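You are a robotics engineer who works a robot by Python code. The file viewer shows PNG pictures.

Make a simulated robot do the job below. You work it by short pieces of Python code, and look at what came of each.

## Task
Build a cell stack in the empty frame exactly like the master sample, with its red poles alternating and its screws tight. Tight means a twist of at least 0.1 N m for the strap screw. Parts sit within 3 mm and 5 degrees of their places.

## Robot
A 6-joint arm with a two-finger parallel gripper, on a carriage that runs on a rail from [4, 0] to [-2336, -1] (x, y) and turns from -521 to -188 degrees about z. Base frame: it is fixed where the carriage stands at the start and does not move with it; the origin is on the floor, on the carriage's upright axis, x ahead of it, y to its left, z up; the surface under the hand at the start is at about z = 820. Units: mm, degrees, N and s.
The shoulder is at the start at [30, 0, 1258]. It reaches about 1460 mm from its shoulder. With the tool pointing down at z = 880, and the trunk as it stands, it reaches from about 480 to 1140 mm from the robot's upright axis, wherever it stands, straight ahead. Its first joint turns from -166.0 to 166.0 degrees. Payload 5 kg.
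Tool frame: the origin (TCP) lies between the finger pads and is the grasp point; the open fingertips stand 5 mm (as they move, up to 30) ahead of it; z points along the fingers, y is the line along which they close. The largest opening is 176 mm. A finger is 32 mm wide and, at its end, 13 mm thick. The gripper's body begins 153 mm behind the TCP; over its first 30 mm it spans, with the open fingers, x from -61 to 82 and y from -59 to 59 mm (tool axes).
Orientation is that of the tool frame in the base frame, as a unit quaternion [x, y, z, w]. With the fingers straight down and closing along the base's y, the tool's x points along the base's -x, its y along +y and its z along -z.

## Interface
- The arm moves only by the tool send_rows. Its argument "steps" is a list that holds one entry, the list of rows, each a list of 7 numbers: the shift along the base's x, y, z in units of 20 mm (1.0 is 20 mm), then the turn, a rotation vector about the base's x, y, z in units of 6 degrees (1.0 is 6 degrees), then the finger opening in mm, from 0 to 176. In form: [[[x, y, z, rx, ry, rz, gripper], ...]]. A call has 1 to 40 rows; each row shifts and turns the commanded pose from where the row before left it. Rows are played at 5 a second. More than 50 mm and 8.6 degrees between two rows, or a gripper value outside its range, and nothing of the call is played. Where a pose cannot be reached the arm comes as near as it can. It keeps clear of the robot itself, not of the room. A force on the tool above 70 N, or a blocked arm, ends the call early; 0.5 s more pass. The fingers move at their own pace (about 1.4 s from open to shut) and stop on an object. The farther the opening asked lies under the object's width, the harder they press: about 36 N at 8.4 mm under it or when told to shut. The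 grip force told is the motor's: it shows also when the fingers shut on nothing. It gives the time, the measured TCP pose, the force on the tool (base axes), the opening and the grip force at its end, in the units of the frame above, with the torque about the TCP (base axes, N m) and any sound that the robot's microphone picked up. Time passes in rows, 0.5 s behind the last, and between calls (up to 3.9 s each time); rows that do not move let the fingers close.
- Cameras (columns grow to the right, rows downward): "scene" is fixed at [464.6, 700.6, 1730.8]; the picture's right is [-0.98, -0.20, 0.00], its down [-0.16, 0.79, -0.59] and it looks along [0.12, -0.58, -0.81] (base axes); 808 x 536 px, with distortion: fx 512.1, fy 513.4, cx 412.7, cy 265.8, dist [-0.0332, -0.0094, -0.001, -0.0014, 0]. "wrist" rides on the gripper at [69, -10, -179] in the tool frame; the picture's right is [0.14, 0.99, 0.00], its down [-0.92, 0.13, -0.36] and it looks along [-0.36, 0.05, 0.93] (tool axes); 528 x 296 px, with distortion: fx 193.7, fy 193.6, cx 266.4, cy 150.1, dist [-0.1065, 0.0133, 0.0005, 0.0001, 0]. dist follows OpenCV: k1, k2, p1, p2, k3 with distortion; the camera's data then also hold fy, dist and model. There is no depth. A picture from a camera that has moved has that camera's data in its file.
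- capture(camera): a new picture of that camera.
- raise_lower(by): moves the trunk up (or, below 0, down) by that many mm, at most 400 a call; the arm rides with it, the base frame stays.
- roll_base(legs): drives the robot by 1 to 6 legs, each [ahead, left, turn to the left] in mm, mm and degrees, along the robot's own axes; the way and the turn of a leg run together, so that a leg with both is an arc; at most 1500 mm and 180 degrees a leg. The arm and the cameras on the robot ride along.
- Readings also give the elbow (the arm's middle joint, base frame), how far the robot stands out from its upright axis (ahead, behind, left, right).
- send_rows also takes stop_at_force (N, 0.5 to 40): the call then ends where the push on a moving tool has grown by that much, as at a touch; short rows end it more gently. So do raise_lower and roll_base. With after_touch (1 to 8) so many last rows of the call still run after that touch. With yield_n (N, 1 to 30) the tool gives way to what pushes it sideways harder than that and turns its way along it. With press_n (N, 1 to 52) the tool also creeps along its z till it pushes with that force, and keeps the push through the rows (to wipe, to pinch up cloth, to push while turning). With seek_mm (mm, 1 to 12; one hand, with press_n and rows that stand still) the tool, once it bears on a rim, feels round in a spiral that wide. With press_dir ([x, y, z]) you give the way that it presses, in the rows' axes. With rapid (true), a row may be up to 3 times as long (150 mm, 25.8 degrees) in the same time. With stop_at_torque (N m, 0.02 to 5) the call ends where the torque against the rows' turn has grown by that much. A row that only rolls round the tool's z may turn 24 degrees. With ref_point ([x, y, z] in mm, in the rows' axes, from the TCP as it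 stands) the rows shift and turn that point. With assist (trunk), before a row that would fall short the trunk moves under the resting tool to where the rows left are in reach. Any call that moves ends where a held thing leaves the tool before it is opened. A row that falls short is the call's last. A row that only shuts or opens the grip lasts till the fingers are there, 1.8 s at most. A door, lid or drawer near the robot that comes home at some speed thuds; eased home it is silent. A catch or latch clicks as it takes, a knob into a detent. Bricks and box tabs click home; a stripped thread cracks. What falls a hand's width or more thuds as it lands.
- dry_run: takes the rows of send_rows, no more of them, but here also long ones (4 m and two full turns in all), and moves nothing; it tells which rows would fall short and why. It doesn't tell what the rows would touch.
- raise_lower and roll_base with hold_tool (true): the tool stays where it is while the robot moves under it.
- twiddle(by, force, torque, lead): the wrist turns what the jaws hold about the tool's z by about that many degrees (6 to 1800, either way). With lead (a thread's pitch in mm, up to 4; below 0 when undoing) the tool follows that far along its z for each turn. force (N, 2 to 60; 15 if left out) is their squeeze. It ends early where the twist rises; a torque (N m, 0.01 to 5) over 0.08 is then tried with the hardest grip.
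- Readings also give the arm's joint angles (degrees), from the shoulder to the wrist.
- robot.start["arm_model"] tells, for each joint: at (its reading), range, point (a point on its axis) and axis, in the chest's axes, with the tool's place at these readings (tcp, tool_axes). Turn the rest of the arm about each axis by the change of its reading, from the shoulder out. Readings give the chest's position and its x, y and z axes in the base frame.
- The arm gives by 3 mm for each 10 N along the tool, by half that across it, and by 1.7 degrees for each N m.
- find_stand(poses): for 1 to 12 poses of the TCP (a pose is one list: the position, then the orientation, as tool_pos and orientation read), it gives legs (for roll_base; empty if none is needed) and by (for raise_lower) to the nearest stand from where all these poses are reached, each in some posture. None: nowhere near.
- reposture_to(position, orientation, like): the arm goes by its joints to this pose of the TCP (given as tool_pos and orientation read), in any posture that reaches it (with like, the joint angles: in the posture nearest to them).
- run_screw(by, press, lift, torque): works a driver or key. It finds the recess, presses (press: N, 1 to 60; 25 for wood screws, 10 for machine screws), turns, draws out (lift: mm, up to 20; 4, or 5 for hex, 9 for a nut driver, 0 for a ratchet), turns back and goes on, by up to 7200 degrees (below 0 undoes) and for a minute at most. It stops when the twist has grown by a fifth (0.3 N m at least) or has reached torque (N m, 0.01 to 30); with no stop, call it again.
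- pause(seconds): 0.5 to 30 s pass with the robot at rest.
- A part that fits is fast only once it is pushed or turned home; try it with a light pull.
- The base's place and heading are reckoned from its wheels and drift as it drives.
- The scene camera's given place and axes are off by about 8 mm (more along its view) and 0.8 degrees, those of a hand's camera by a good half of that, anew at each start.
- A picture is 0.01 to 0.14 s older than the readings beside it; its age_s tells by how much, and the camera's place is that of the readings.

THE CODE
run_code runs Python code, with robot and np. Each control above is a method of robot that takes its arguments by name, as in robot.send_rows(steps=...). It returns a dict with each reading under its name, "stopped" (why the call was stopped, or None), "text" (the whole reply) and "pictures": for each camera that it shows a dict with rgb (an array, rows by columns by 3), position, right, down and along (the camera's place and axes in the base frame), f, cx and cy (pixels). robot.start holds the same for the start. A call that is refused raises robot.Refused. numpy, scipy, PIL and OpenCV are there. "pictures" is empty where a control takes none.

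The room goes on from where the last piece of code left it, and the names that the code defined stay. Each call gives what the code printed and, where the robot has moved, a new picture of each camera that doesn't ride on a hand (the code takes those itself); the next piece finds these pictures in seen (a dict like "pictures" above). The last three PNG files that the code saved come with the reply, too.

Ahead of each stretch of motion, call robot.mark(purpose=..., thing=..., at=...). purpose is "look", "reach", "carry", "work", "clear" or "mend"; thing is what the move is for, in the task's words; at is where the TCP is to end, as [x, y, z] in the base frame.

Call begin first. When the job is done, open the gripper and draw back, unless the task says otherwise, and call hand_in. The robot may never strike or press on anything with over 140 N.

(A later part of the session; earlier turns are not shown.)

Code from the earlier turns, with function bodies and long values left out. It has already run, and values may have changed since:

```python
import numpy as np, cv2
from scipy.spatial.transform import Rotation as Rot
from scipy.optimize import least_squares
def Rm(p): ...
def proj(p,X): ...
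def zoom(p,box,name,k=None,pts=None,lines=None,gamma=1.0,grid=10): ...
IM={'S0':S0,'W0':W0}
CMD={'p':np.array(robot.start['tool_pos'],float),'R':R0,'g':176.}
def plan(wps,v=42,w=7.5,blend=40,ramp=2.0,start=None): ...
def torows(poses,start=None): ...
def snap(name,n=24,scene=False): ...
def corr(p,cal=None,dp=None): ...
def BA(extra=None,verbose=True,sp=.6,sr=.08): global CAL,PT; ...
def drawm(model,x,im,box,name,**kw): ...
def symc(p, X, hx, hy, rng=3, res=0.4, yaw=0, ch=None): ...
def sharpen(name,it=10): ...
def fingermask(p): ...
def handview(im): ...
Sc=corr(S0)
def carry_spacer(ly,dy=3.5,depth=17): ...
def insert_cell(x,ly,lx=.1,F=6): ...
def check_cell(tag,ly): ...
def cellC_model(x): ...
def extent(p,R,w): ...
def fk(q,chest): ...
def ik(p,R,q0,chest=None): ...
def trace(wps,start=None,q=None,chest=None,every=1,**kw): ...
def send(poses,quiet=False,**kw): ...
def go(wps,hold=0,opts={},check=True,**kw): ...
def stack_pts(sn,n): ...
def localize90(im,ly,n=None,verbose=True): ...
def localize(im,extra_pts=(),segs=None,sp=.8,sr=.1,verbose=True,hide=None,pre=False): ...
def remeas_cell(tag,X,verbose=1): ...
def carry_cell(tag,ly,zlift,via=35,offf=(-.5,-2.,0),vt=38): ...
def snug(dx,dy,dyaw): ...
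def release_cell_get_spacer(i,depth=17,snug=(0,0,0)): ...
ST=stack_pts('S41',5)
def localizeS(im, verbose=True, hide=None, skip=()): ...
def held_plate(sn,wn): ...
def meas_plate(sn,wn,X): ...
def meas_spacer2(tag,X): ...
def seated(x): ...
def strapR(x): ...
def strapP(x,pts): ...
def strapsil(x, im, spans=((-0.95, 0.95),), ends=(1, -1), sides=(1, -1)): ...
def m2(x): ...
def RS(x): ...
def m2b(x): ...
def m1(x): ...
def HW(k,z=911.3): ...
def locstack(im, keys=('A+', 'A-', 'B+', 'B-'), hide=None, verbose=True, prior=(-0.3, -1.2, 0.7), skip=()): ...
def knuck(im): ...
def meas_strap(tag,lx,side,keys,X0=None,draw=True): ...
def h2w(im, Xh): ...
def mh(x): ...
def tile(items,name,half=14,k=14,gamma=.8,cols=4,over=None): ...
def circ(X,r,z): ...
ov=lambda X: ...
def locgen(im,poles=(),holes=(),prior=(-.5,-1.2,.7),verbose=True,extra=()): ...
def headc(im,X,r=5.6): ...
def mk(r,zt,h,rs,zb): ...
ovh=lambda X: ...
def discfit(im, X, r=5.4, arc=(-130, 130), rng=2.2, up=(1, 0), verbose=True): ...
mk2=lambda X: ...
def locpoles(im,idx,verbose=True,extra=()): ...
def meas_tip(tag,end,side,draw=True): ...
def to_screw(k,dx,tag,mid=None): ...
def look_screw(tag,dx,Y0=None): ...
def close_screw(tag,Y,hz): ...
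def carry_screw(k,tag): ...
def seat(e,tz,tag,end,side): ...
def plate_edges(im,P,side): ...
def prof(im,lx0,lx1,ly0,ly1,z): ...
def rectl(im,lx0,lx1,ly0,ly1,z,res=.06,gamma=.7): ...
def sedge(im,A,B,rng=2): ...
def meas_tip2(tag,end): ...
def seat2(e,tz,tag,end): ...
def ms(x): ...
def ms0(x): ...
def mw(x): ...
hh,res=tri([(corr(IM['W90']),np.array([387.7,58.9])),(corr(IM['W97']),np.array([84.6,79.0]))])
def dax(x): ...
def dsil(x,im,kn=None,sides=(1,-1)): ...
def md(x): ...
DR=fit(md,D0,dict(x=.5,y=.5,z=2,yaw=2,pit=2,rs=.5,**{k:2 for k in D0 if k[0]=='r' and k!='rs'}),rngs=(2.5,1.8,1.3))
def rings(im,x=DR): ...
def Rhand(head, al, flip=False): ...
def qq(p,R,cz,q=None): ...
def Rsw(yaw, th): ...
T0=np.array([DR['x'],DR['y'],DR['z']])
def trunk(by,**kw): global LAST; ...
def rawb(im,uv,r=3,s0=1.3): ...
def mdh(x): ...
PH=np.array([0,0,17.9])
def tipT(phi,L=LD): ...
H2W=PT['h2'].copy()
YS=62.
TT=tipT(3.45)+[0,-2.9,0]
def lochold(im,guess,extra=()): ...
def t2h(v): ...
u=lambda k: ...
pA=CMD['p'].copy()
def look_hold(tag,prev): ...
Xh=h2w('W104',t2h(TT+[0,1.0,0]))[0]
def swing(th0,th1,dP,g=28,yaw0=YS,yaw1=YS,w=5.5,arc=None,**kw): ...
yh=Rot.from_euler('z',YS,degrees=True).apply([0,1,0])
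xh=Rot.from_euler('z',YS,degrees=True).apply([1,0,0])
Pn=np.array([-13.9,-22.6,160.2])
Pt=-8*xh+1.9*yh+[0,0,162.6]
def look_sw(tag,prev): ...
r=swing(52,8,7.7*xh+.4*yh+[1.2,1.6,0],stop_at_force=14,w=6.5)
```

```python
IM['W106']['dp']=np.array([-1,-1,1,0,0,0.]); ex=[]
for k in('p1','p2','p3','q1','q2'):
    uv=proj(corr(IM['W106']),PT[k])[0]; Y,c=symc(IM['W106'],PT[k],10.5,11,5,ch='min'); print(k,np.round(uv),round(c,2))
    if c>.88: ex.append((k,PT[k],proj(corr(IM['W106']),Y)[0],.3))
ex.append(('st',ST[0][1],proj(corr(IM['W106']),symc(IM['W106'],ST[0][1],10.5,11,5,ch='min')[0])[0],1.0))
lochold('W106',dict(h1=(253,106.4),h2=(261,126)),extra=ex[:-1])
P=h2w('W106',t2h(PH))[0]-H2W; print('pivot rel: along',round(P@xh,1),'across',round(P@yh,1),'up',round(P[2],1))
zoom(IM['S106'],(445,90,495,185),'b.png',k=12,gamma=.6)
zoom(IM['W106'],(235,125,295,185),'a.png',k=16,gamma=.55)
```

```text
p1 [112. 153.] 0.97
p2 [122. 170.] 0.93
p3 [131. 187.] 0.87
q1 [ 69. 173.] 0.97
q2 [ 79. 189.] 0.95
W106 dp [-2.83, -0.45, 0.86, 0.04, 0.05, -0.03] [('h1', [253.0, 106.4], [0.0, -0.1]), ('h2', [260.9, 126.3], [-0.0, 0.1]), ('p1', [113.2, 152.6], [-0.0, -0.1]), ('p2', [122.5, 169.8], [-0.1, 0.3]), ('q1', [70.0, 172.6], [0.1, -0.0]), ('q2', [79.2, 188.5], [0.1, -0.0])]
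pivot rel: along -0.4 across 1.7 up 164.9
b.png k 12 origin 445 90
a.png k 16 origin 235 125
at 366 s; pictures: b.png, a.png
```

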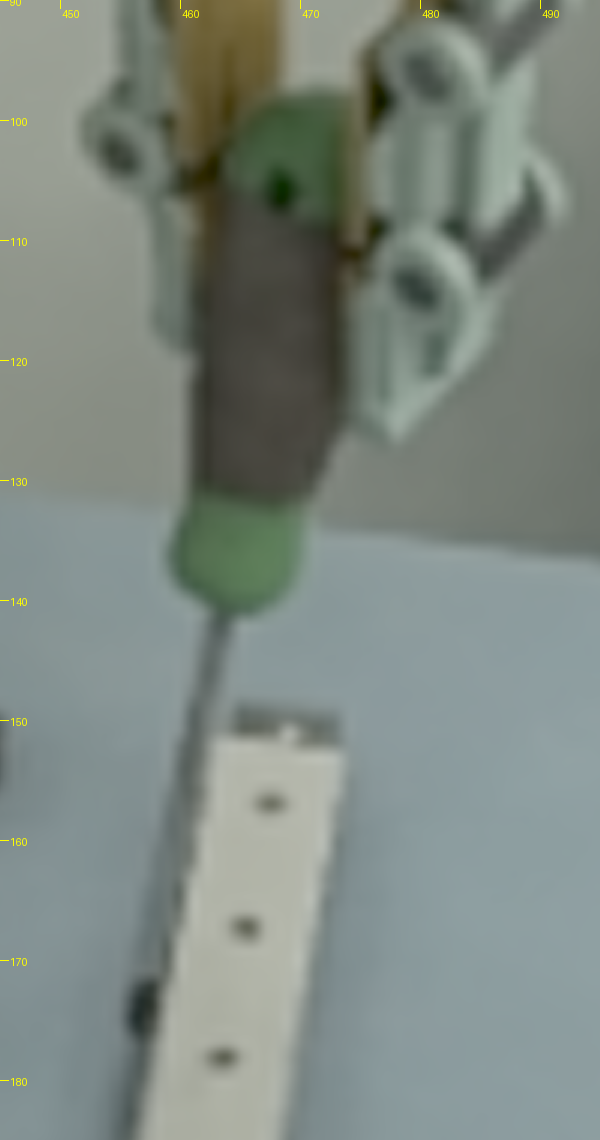

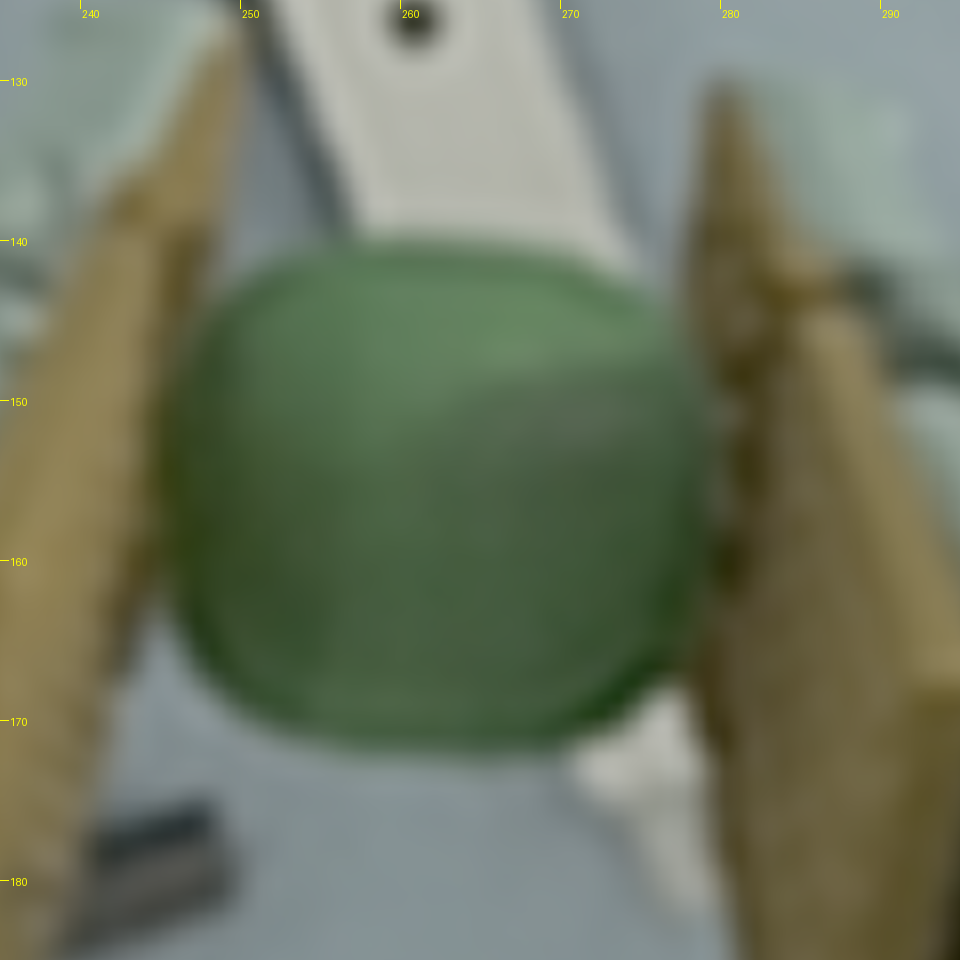

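```python
def daxis(x):
    # returns tip and direction in the tool frame
    ph=np.radians(x['phi']); d=np.array([-np.cos(ph),np.tan(np.radians(x['sk'])),np.sin(ph)]); d/=np.linalg.norm(d)
    n=np.array([np.sin(ph),0,np.cos(ph)]); P=PH+n*x['off']+[0,x['y'],0]
    return P+d*x['L'],d
RAD={15:2.8,50:2.8,85:2.8,106:13.0,114:13.3,122:12.2,135:14.5,150:16.3,165:16.5,178:16.5}
def dmodel(wim,sim,kn,wkn=()):
    def m(x):
        T,d=daxis(x); out=[]
        Tw,Bw=h2w(wim,[t2h(T),t2h(T-d*100)]); a=(Tw-Bw)/100
        for im,K in ((sim,kn),(wim,wkn)):
            C=corr(IM[im])['position']
            for s0,s1,sides in K:
                for sg in sides:
                    Q=[]
                    for s in(s0,s1):
                        c=Tw-a*s; n=np.cross(a,c-C); n/=np.linalg.norm(n); Q.append(c+sg*n*(RAD[s]*(x['kr'] if s>90 else 1)))
                    out.append((im,*Q,dict(minc=1.5)))
        return out
    return m
def dpts(x,wim,ss): T,d=daxis(x); return h2w(wim,[t2h(T-d*s) for s in ss])
def fitpts(x,wim,obs,sig):
    names=list(sig); x0=np.array([x[k] for k in names])
    def f(v):
        y=dict(x,**dict(zip(names,v))); return np.concatenate([(proj(corr(IM[im]),dpts(y,wim,[s]))[0]-uv)/np.array(sg) for im,s,uv,sg in obs]+[(v-x0)/[sig[k] for k in names]])
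    s=least_squares(f,x0); sd=np.sqrt(np.diag(np.linalg.inv(s.jac.T@s.jac))); print({k:(round(float(a),2),round(float(b),2)) for k,a,b in zip(names,s.x,sd)},np.round(s.fun[:2*len(obs)],1))
    return dict(x,**dict(zip(names,s.x)))
XD=dict(phi=67,sk=-.6,off=0,y=0,L=167,kr=1)
XD=fitpts(XD,'W106',[('S106',1,np.array([456.6,176.3]),(.25,.5)),('S106',110,np.array([464.7,135.7]),(.2,.4)),('S106',60,np.array([460.5,154.7]),(.3,3)),('W106',183,np.array([262.2,156.0]),(.4,.7))],dict(phi=10,sk=.6,off=6,y=.4,L=10))
print('tip world',dpts(XD,'W106',[0]),'tool',daxis(XD)[0])
m=dmodel('W106','S106',[(15,50,(1,-1)),(50,85,(1,-1)),(106,114,(1,-1)),(122,135,(1,-1)),(135,150,(1,-1))])
drawm(m,XD,'S106',(445,90,495,185),'b.png',k=12,gamma=.6,pts=proj(Sc,dpts(XD,'W106',[0,12,110,204])))
```

```text
{'phi': (69.06, 0.79), 'sk': (0.33, 0.45), 'off': (-10.96, 0.61), 'y': (0.09, 0.27), 'L': (162.94, 1.15)} [-0.7 -1.8 -0.3  1.2  0.9  0.   0.  -0.3]
tip world [[ 543.8 -250.5  836.2]] tool [-68.5   1.  166.2]
b.png k 12 origin 445 90
at 366 s; pictures: b.png
```

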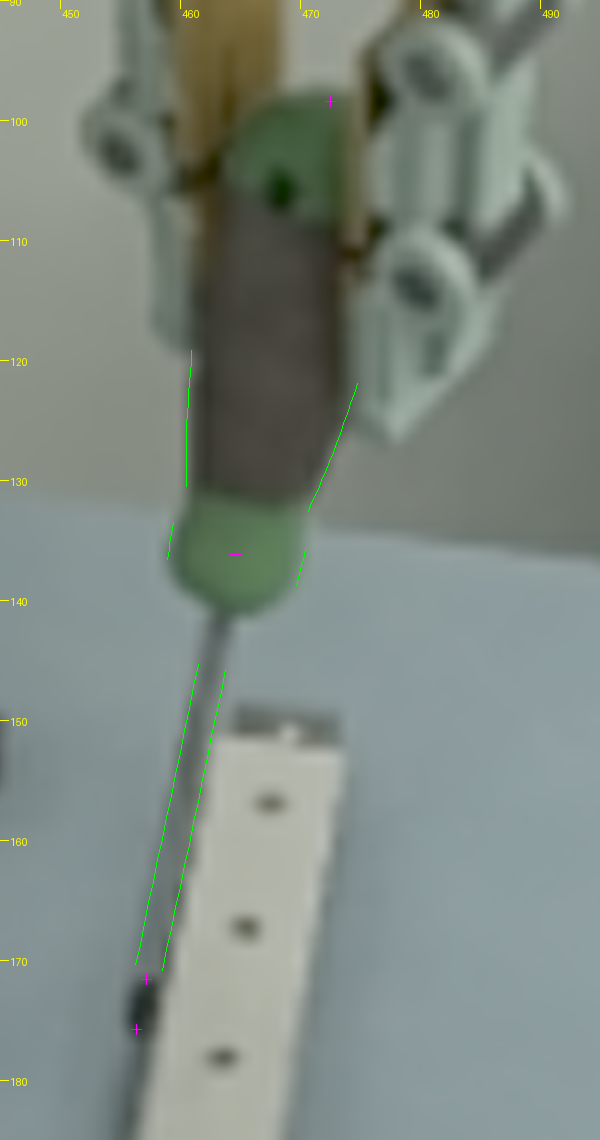

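```python
H3W=PT['h3'].copy(); H3W[2]=827.3
XD['sk']=0.0; XD['y']=0
TD,dD=daxis(XD); tipw=dpts(XD,'W106',[0])[0]; print(tipw,TD)
tipc=CMD['p']+CMD['R'].apply(TD); offc=tipw-tipc; print(offc)
R1=Rsw(YS,23); t=H3W+[0,0,5]-offc-R1.apply(TD)
robot.mark(purpose="mend",thing="screwdriver",at=[float(v) for v in t+offc])
ps=plan([(t+[0,0,4],R1,28,0),(t,R1,28,0,3)],w=5,v=12,ramp=1.2)
print([np.round(q+Q.apply(TD)+offc).tolist() for q,Q,g in ps])
r=send(ps+[ps[-1]]*2,stop_at_force=4)
def look2(tag,prev,holes=('h1','h2'),poles=('p1','p2','p3','p4','q1','q2','q3')):
    im='W'+tag; snap(im,12); sharpen(im); snap('S'+tag,24,scene=True); d=IM[prev]['dp']*[.7,.7,.7,0,0,0]
    pc=corr(IM[im],None,d); m=cv2.dilate(fingermask(IM[im]),np.ones((13,13),np.uint8)); ex=[]
    for k in poles:
        uv=proj(pc,PT[k])[0]
        if 14<uv[0]<513 and 12<uv[1]<250 and not m[int(uv[1]),int(uv[0])]:
            Y,c=symc(dict(IM[im],dp=d),PT[k],10.5,11,5,ch='min')
            if c>.88: ex.append((k,PT[k],proj(pc,Y)[0],.3))
    lochold(im,{k:proj(pc,PT[k])[0] for k in holes if np.hypot(*(rawb(im,proj(pc,PT[k])[0])-proj(pc,PT[k])[0]))<3},extra=ex)
look2('107','W106')
tipw=dpts(XD,'W107',[0])[0]; print('tip rel',tipw-H3W)
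zoom(IM['W107'],(170,80,360,260),'a.png',k=5,gamma=.8,pts=proj(corr(IM['W107']),[H3W,tipw]))
zoom(IM['S107'],(452,160,476,186),'b.png',k=36,gamma=.9,pts=proj(Sc,[H3W,tipw]))
```

```text
[ 544.7 -250.9  836.2] [-68.5   0.  166.2]
[4.  0.2 3.8]
[[542.0, -251.0, 836.0], [537.0, -252.0, 835.0], [531.0, -253.0, 835.0], [525.0, -255.0, 836.0], [525.0, -255.0, 833.0], [525.0, -255.0, 832.0]]
t 368.3 pos [526.4, -253.6, 1010.3] yaw,lean [62.0, 10.49, 19.4] F ('mean', [0.27, -0.11, -0.94]) T [0.0, 0.01, -0.01] w 32.3 gf 13.5 | pos-cmd [4.2, -0.4, 2.1]
W107 dp [-2.58, 0.48, 0.08, -0.06, 0.03, 0.02] [('h1', [245.3, 111.9], [-0.2, 0.1]), ('h2', [252.4, 131.5], [0.3, -0.1]), ('p1', [101.8, 145.4], [-0.3, -0.0]), ('p2', [107.9, 164.0], [-0.2, 0.2]), ('p3', [114.6, 182.7], [-0.0, 0.0]), ('p4', [121.6, 201.6], [0.1, 0.0]), ('q1', [52.5, 167.8], [0.0, -0.1]), ('q2', [58.3, 185.7], [0.0, -0.1]), ('q3', [64.6, 203.6], [0.1, -0.0])]
tip rel [2.2 1.7 3.6]
a.png k 5 origin 170 80
b.png k 36 origin 452 160
at 368 s; pictures: scene, a.png, b.png
```

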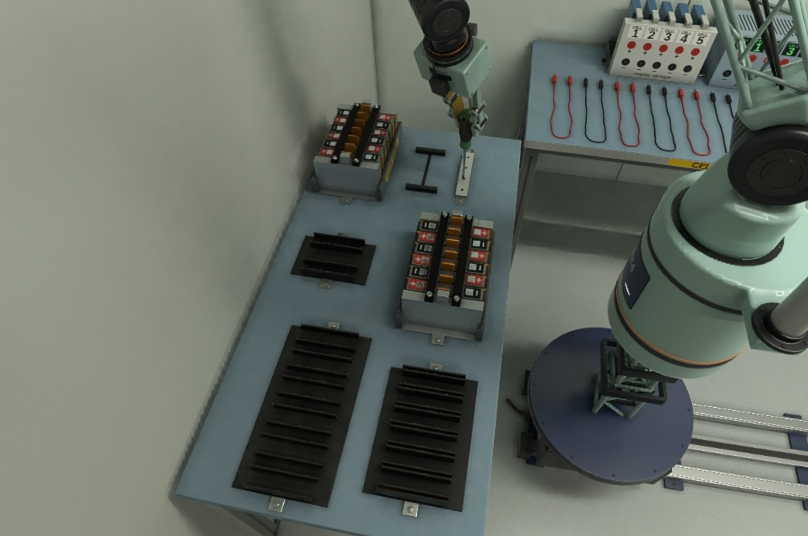

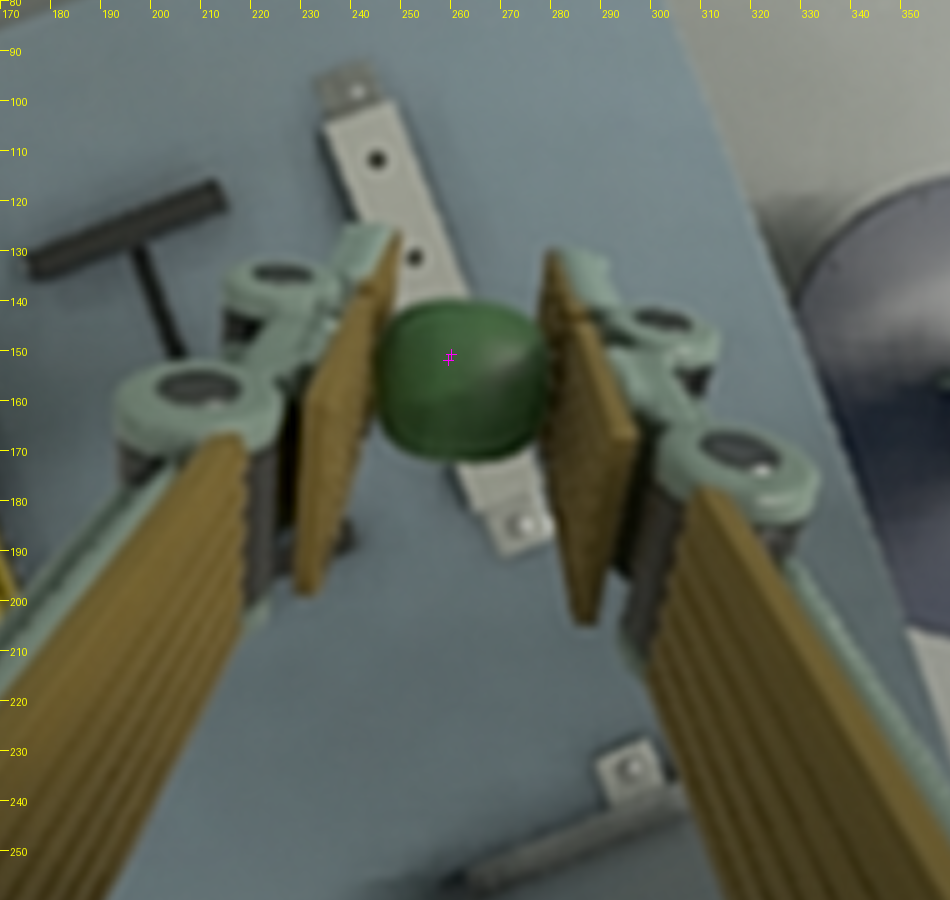

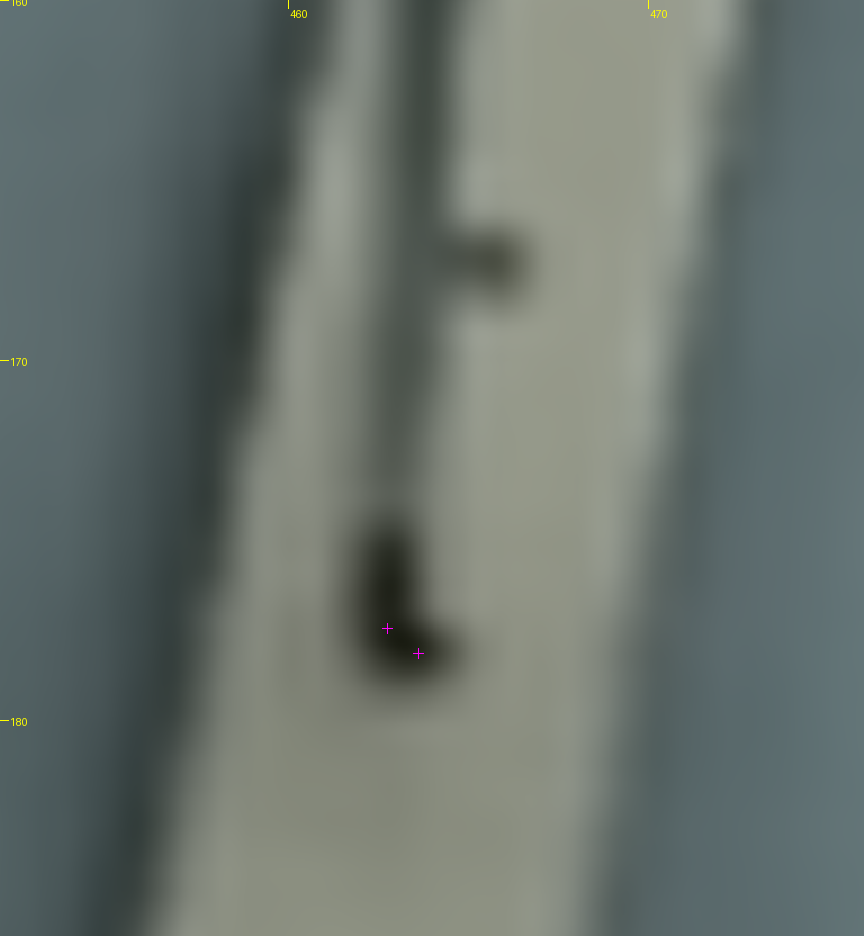

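```python
pA=CMD['p'].copy()
r=go([(pA+[-2.6,-2.4,0],None,28,.7),(pA+[-2.6,-2.4,-11],None,28)],v=2,ramp=1,hold=2,opts=dict(stop_at_force=4))
look2('108','W107')
tipw=dpts(XD,'W108',[0])[0]; print('tip rel',tipw-H3W)
zoom(IM['S108'],(452,160,476,186),'b.png',k=36,gamma=.9,pts=proj(Sc,[H3W,tipw]))
```

```text
t 370.1 pos [524.1, -256.5, 1007.2] yaw,lean [61.89, 10.51, 19.4] F [0.4, -0.3, 0.3] T [-0.02, 0.02, 0.02] w 32.3 gf 13.2 | pos-cmd [4.5, -0.9, 2.0]
  > stopped in row 6: the force on the tool changed by as much as was asked; the commanded pose now lies on the row's line, as far along as the tool got
W108 dp [-2.83, 1.7, -0.09, -0.04, 0.08, 0.06] [('h1', [244.2, 113.5], [-0.4, -0.1]), ('h2', [250.7, 132.7], [0.7, 0.1]), ('p1', [99.3, 147.5], [-0.2, -0.1]), ('p2', [105.6, 166.2], [-0.2, 0.3]), ('p3', [112.3, 185.1], [-0.0, -0.0]), ('p4', [119.4, 204.1], [0.1, -0.0]), ('q1', [50.0, 169.9], [0.0, -0.0]), ('q2', [55.8, 188.0], [0.0, -0.1]), ('q3', [62.3, 206.1], [0.1, -0.1])]
tip rel [-1.1 -0.1  1.9]
b.png k 36 origin 452 160
at 370 s; pictures: scene, b.png
```

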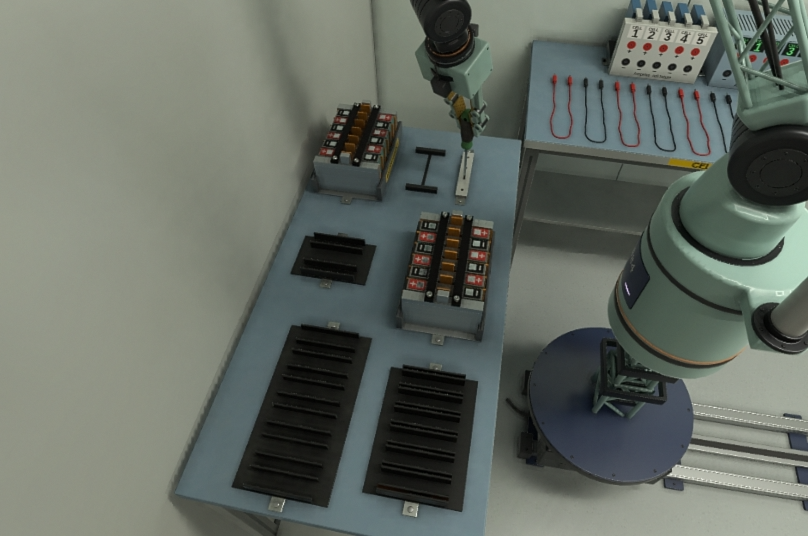

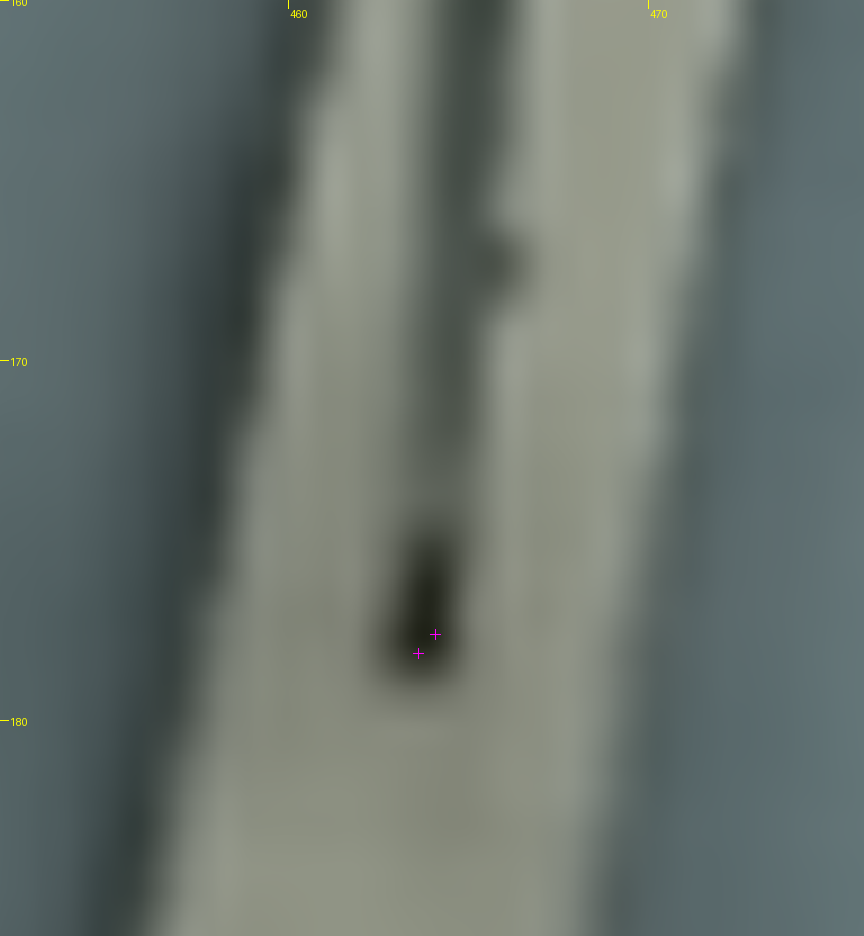

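```python
pA=CMD['p'].copy()
r=go([(pA+[.7,-1.7,.6],None,28,.3),(pA+[.7,-1.7,-8.5],None,28)],v=1.8,ramp=1,hold=2,opts=dict(stop_at_force=4))
look2('109','W108',holes=('h1',))
tipw=dpts(XD,'W109',[0])[0]; print('tip rel',tipw-H3W)
zoom(IM['S109'],(452,160,476,186),'b.png',k=36,gamma=.9,pts=proj(Sc,[H3W,tipw]))
```

```text
t 372.6 pos [524.2, -257.2, 1000.6] yaw,lean [62.0, 10.49, 19.4] F ('mean', [0.6, -0.77, 2.23]) T [0.04, 0.02, 0.03] w 32.3 gf 13.5 | pos-cmd [3.9, 0.1, 3.9]
  > stopped in row 10: the force on the tool changed by as much as was asked; the commanded pose now lies on the row's line, as far along as the tool got
W109 dp [-1.87, 1.19, 0.5, 0.0, 0.1, 0.0] [('h1', [244.3, 113.8], [-0.0, -0.0]), ('p1', [95.7, 148.9], [-0.1, -0.1]), ('p2', [102.2, 168.1], [-0.1, 0.3]), ('p3', [109.1, 187.5], [0.0, 0.1]), ('p4', [116.5, 207.0], [0.1, 0.0]), ('q1', [45.6, 171.8], [0.0, -0.1]), ('q2', [51.6, 190.3], [0.0, -0.1]), ('q3', [58.2, 208.8], [0.1, -0.1])]
tip rel [-0.7 -3.1 -7.1]
b.png k 36 origin 452 160
at 373 s; pictures: scene, b.png
```

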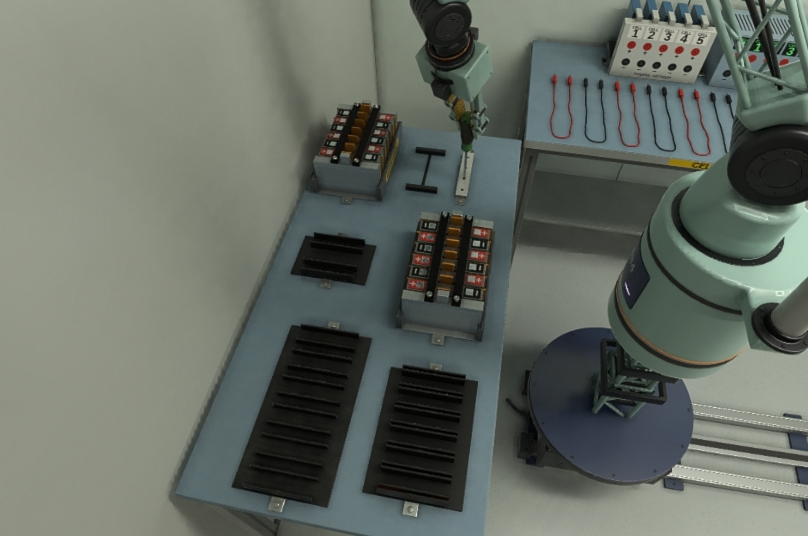

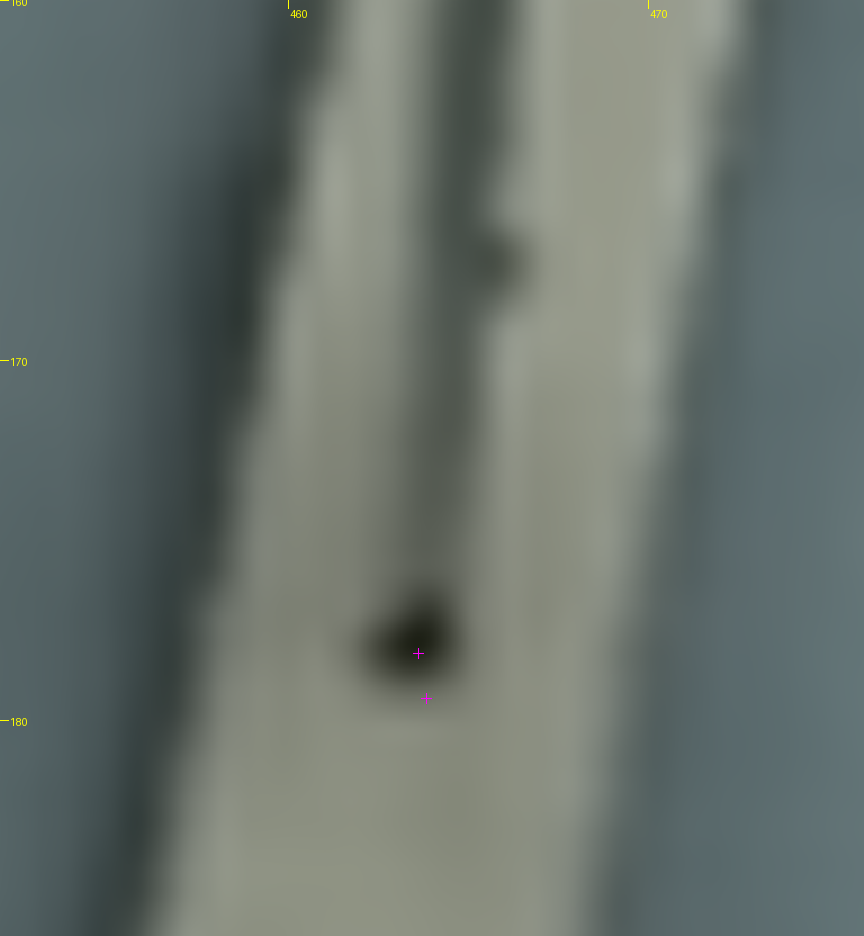

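```python
PH0=PH.copy(); QP=np.array([-12.,0,18.6])
def swingQ(Q,th0,th1,dP,**kw):
    global PH
    PH=np.array(Q,float)
    try: return swing(th0,th1,dP,**kw)
    finally: PH=PH0
r=swingQ(QP,23,49,[-.6,-.4,0.3],stop_at_force=14)
assert not r['stopped']
pA=CMD['p'].copy()
r=go([(pA+[0,0,-15],None,28)],v=2.5,ramp=1,hold=2,opts=dict(stop_at_force=40))
look2('110','W105',holes=('h1','h2','h4'))
print('hand',h2w('W110',[0,0,0]))
zoom(IM['W110'],(200,100,330,230),'a.png',k=8,gamma=.7,pts=proj(corr(IM['W110']),[H3W]))
zoom(IM['S110'],(430,80,500,195),'b.png',k=9,gamma=.7,pts=proj(Sc,[H3W]))
```

```text
t 374.6 pos [527.7, -249.7, 1001.6] yaw,lean [62.17, 20.74, 37.85] F ('mean', [-0.1, 1.5, 0.42]) T [0.07, 0.0, 0.0] w 31.7 gf 12.0 | pos-cmd [3.3, -0.8, 5.2]
t 376.6 pos [527.9, -248.5, 990.5] yaw,lean [61.52, 20.45, 38.28] F ('mean', [-0.27, -0.19, 16.69]) T [-0.16, 0.11, -0.03] w 31.2 gf 9.2 | pos-cmd [3.5, 0.4, 9.1]
W110 dp [-1.49, 1.28, 0.75, -0.17, -0.14, -0.11] [('h4', [265.1, 211.0], [-0.0, 0.0]), ('p1', [80.2, 165.2], [-0.0, -0.1]), ('p2', [80.3, 185.3], [-0.1, 0.3]), ('p3', [80.9, 207.6], [0.1, -0.1])]
hand [[ 529.5 -248.4  989.3]]
a.png k 8 origin 200 100
b.png k 9 origin 430 80
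at 377 s; pictures: scene, a.png, b.png
```

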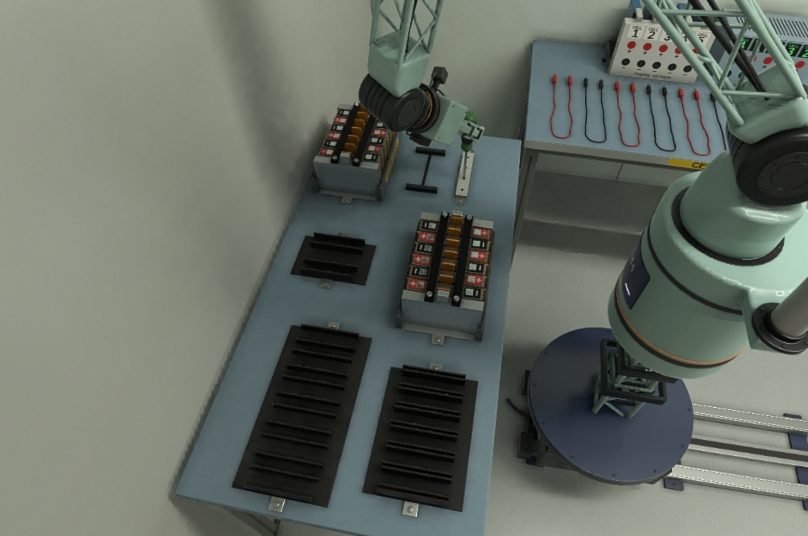

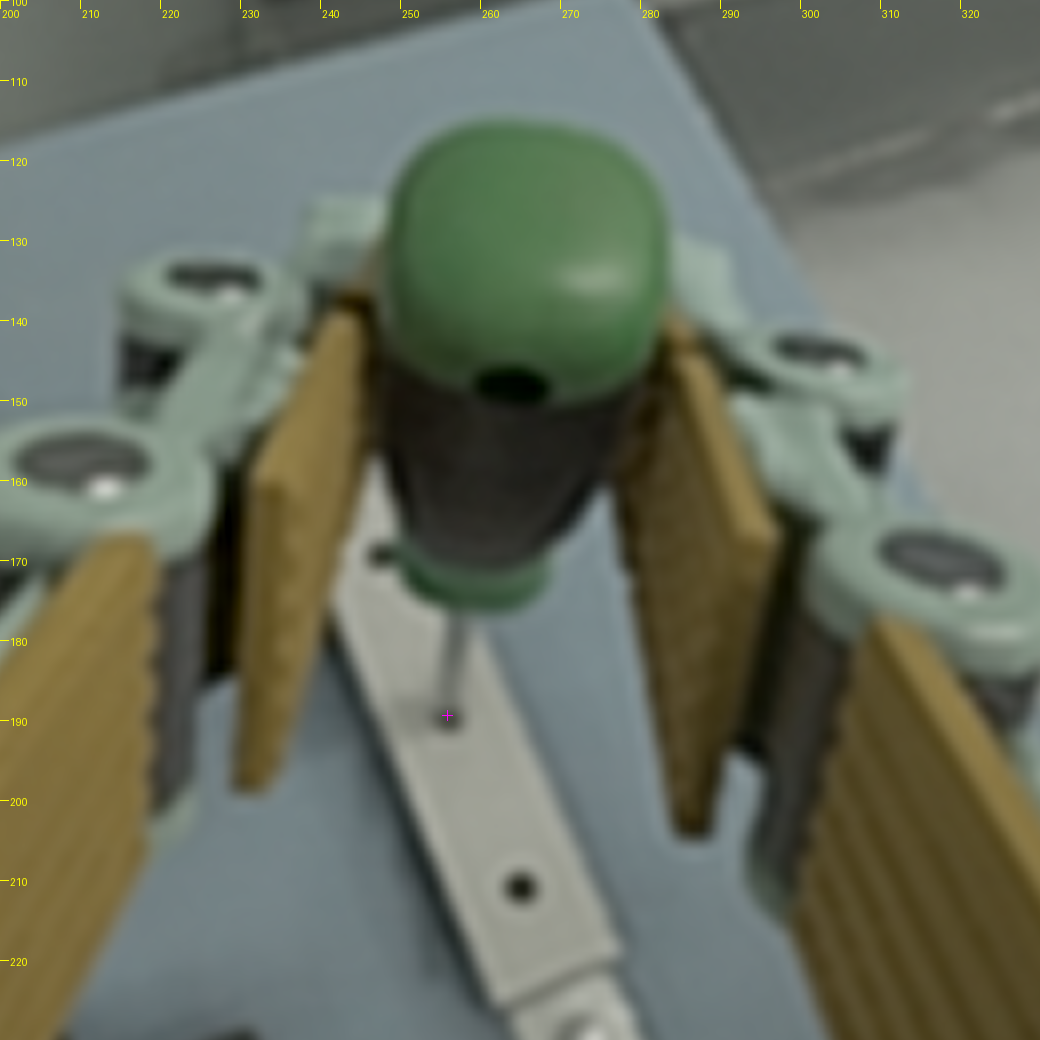

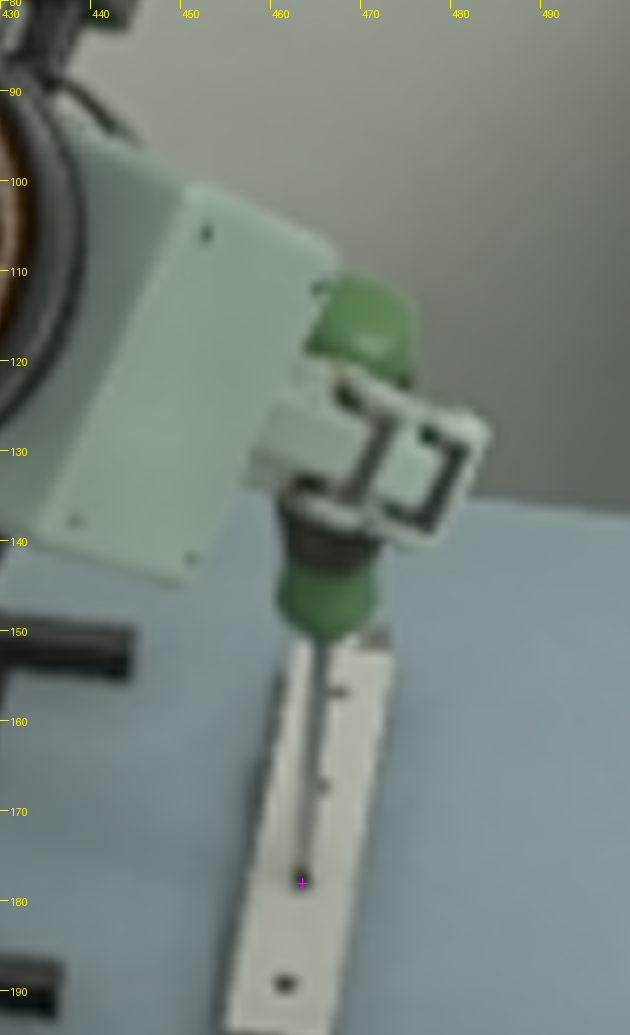

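```python
a0=dax(DR); v=hh-T0; sH=-(v@a0); rH=np.linalg.norm(v+sH*a0); print('hang hole s,r',sH,rH)
def w2t(im,X):
    ch=corr(handview(im)); cw=corr(IM[im]); return t2h(ch['position']+((np.array(X)-cw['position'])@Rm(cw).T)@Rm(ch))
def inhand(im,sim,tipw,hole_uv,sobs=()):
    Tt=w2t(im,tipw); q=corr(handview(im))
    def f(x):
        ph=np.radians(x[0]); T=Tt+[x[1],0,x[2]]; d=np.array([-np.cos(ph),0,np.sin(ph)]); n=np.array([np.sin(ph),0,np.cos(ph)])
        out=[(proj(q,t2h(T-d*sH-n*rH))[0][1:]-hole_uv[1:])/.3] if hole_uv is not None else []
        for s,uv,sg in sobs: out.append((proj(Sc,h2w(im,t2h((T-d*s)*[1,0,1]+[0,Tt[1]*(1-s/157),0])))[0]-uv)/sg)
        return np.concatenate(out+[x[1:]/.8])
    s=least_squares(f,[45,0,0]); ph=np.radians(s.x[0]); T=Tt+[s.x[1],0,s.x[2]]; d=np.array([-np.cos(ph),0,np.sin(ph)])
    print('phi',round(s.x[0],1),'tip tool',np.round(T,1),'res',np.round(s.fun,1),'s157 at',np.round(T-157*d,1),'s165',np.round(T-165*d,1)); return s.x[0],T,d
phi,TT,dT=inhand('W110','S110',H3W-[0,0,6.7],np.array([264,148.1]),[(110,np.array([466.4,145.6]),np.array([.2,.5]))])
```

```text
hang hole s,r 190.55190124874497 14.315877893713232
phi 41.6 tip tool [-121.9    1.   116.6] res [-0.1 -0.1  0.8  0.4 -0.1] s157 at [-4.5  1.  12.3] s165 [1.5 1.  7. ]
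at 377 s; pictures: none, as the robot has not moved
```

```python
snap('W111'); snap('S111',scene=True)
zoom(IM['W111'],(0,0,528,296),'a.png',k=3,grid=50,gamma=.8)
zoom(IM['S111'],(0,0,808,536),'b.png',k=2,grid=50)
```

```text
a.png k 3 origin 0 0
b.png k 2 origin 0 0
at 377 s; pictures: a.png, b.png
```

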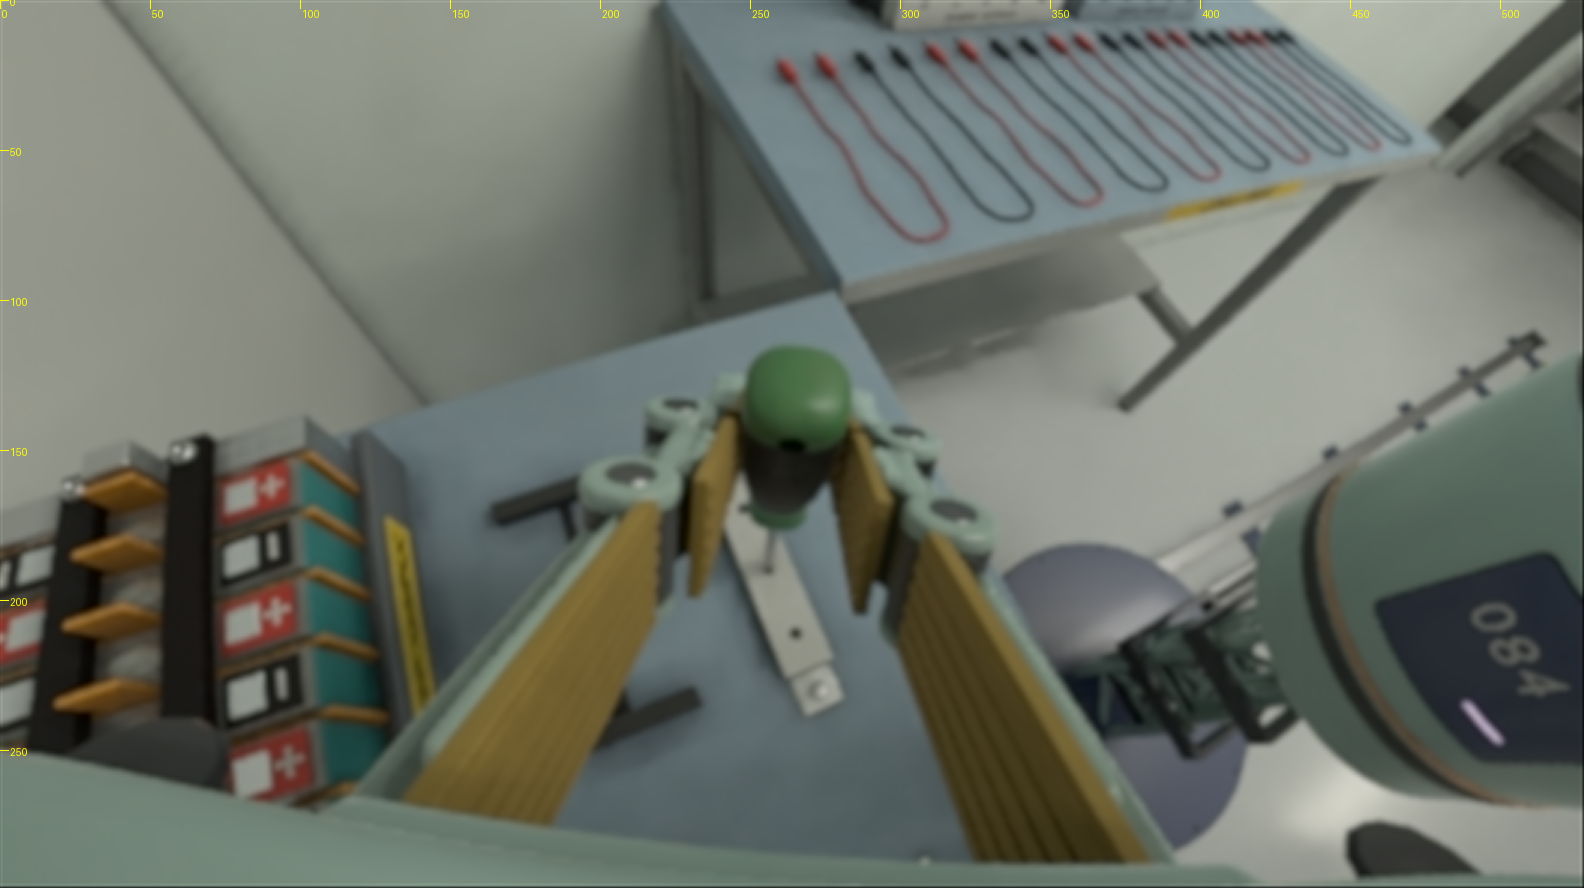

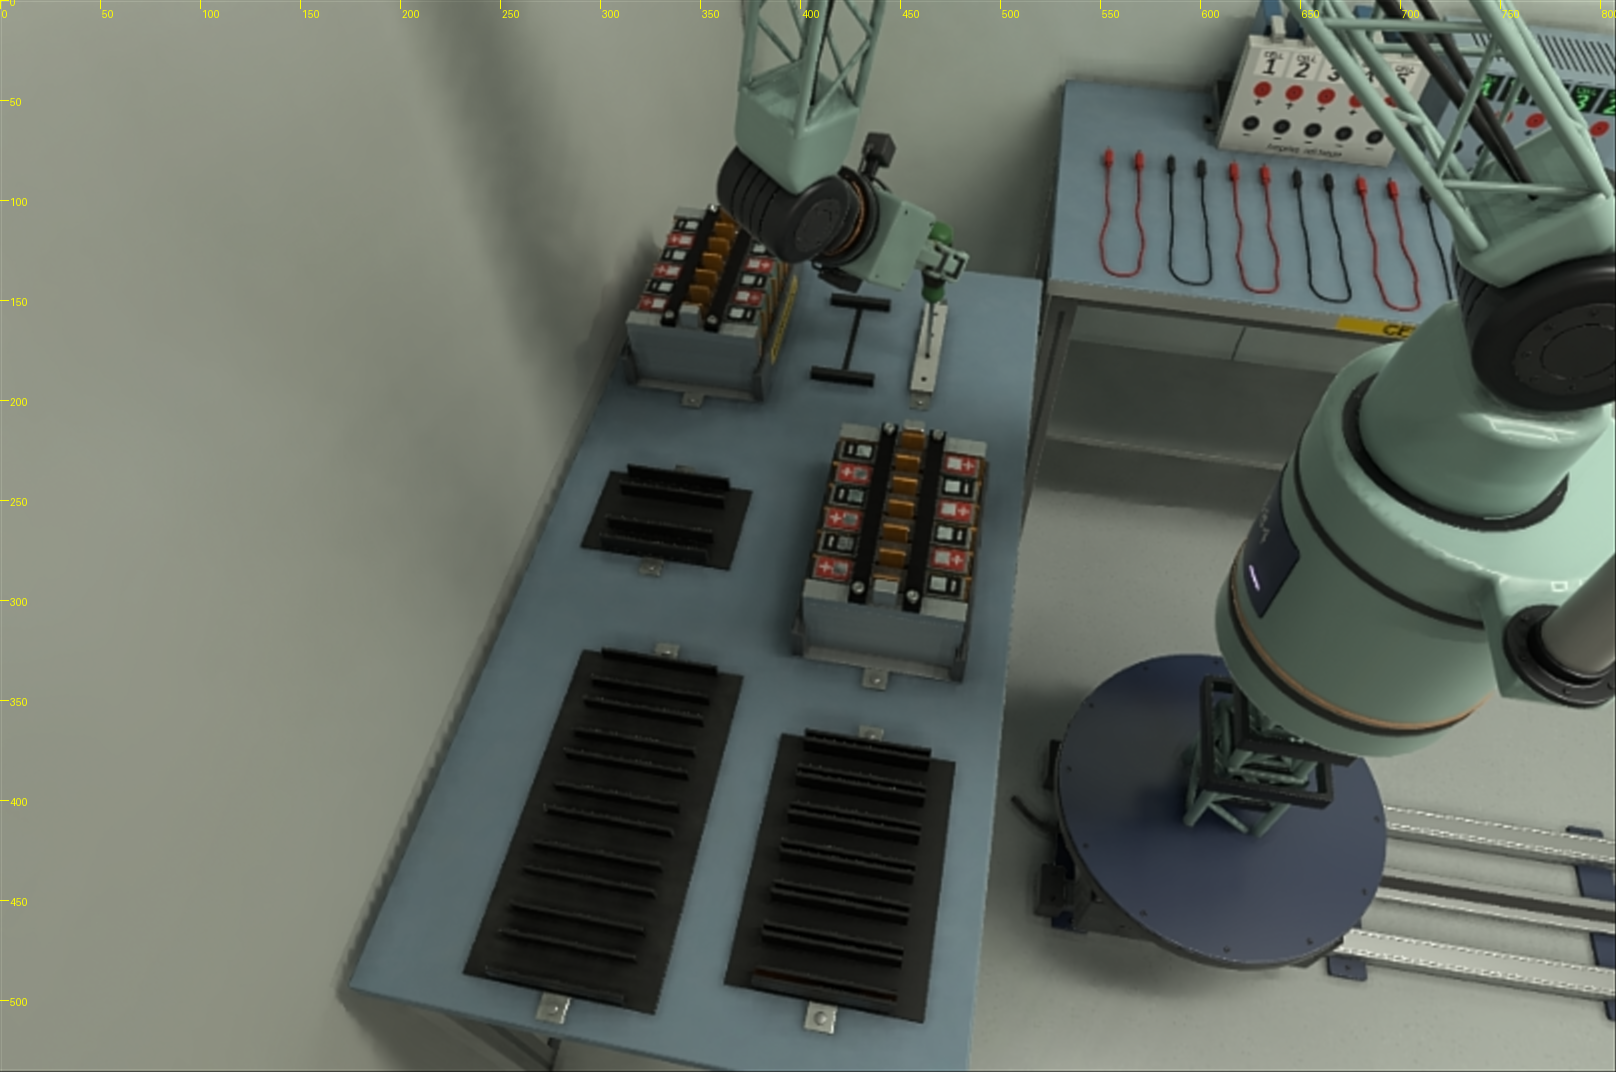

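```python
robot.mark(purpose='mend',thing='screwdriver',at=[525,-254,986])
p=CMD['p'].copy();R=CMD['R']
r=send([(p+[0,0,-dz],R,28) for dz in (1.5,3.5,5,5,3.5,2.3,2.3,2.3)])
print(r['mean force'],np.round(np.array(r['tool_pos'])-CMD['p'],1))
snap('W112',12); snap('S112',24,scene=True)
zoom(IM['W112'],(200,90,330,220),'a.png',k=8,gamma=.7)
zoom(IM['S112'],(430,95,510,200),'b.png',k=10,gamma=.8)
```

```text
t 378.3 pos [527.3, -249.3, 985.8] yaw,lean [61.67, 20.56, 38.03] F ('mean', [-0.53, 0.33, 10.9]) T [-0.04, 0.12, 0.02] w 31.2 gf 9.1 | pos-cmd [2.9, -0.4, 6.7]
[-0.53, 0.33, 10.9] [ 2.9 -0.4  6.7]
a.png k 8 origin 200 90
b.png k 10 origin 430 95
at 378 s; pictures: scene, a.png, b.png
```

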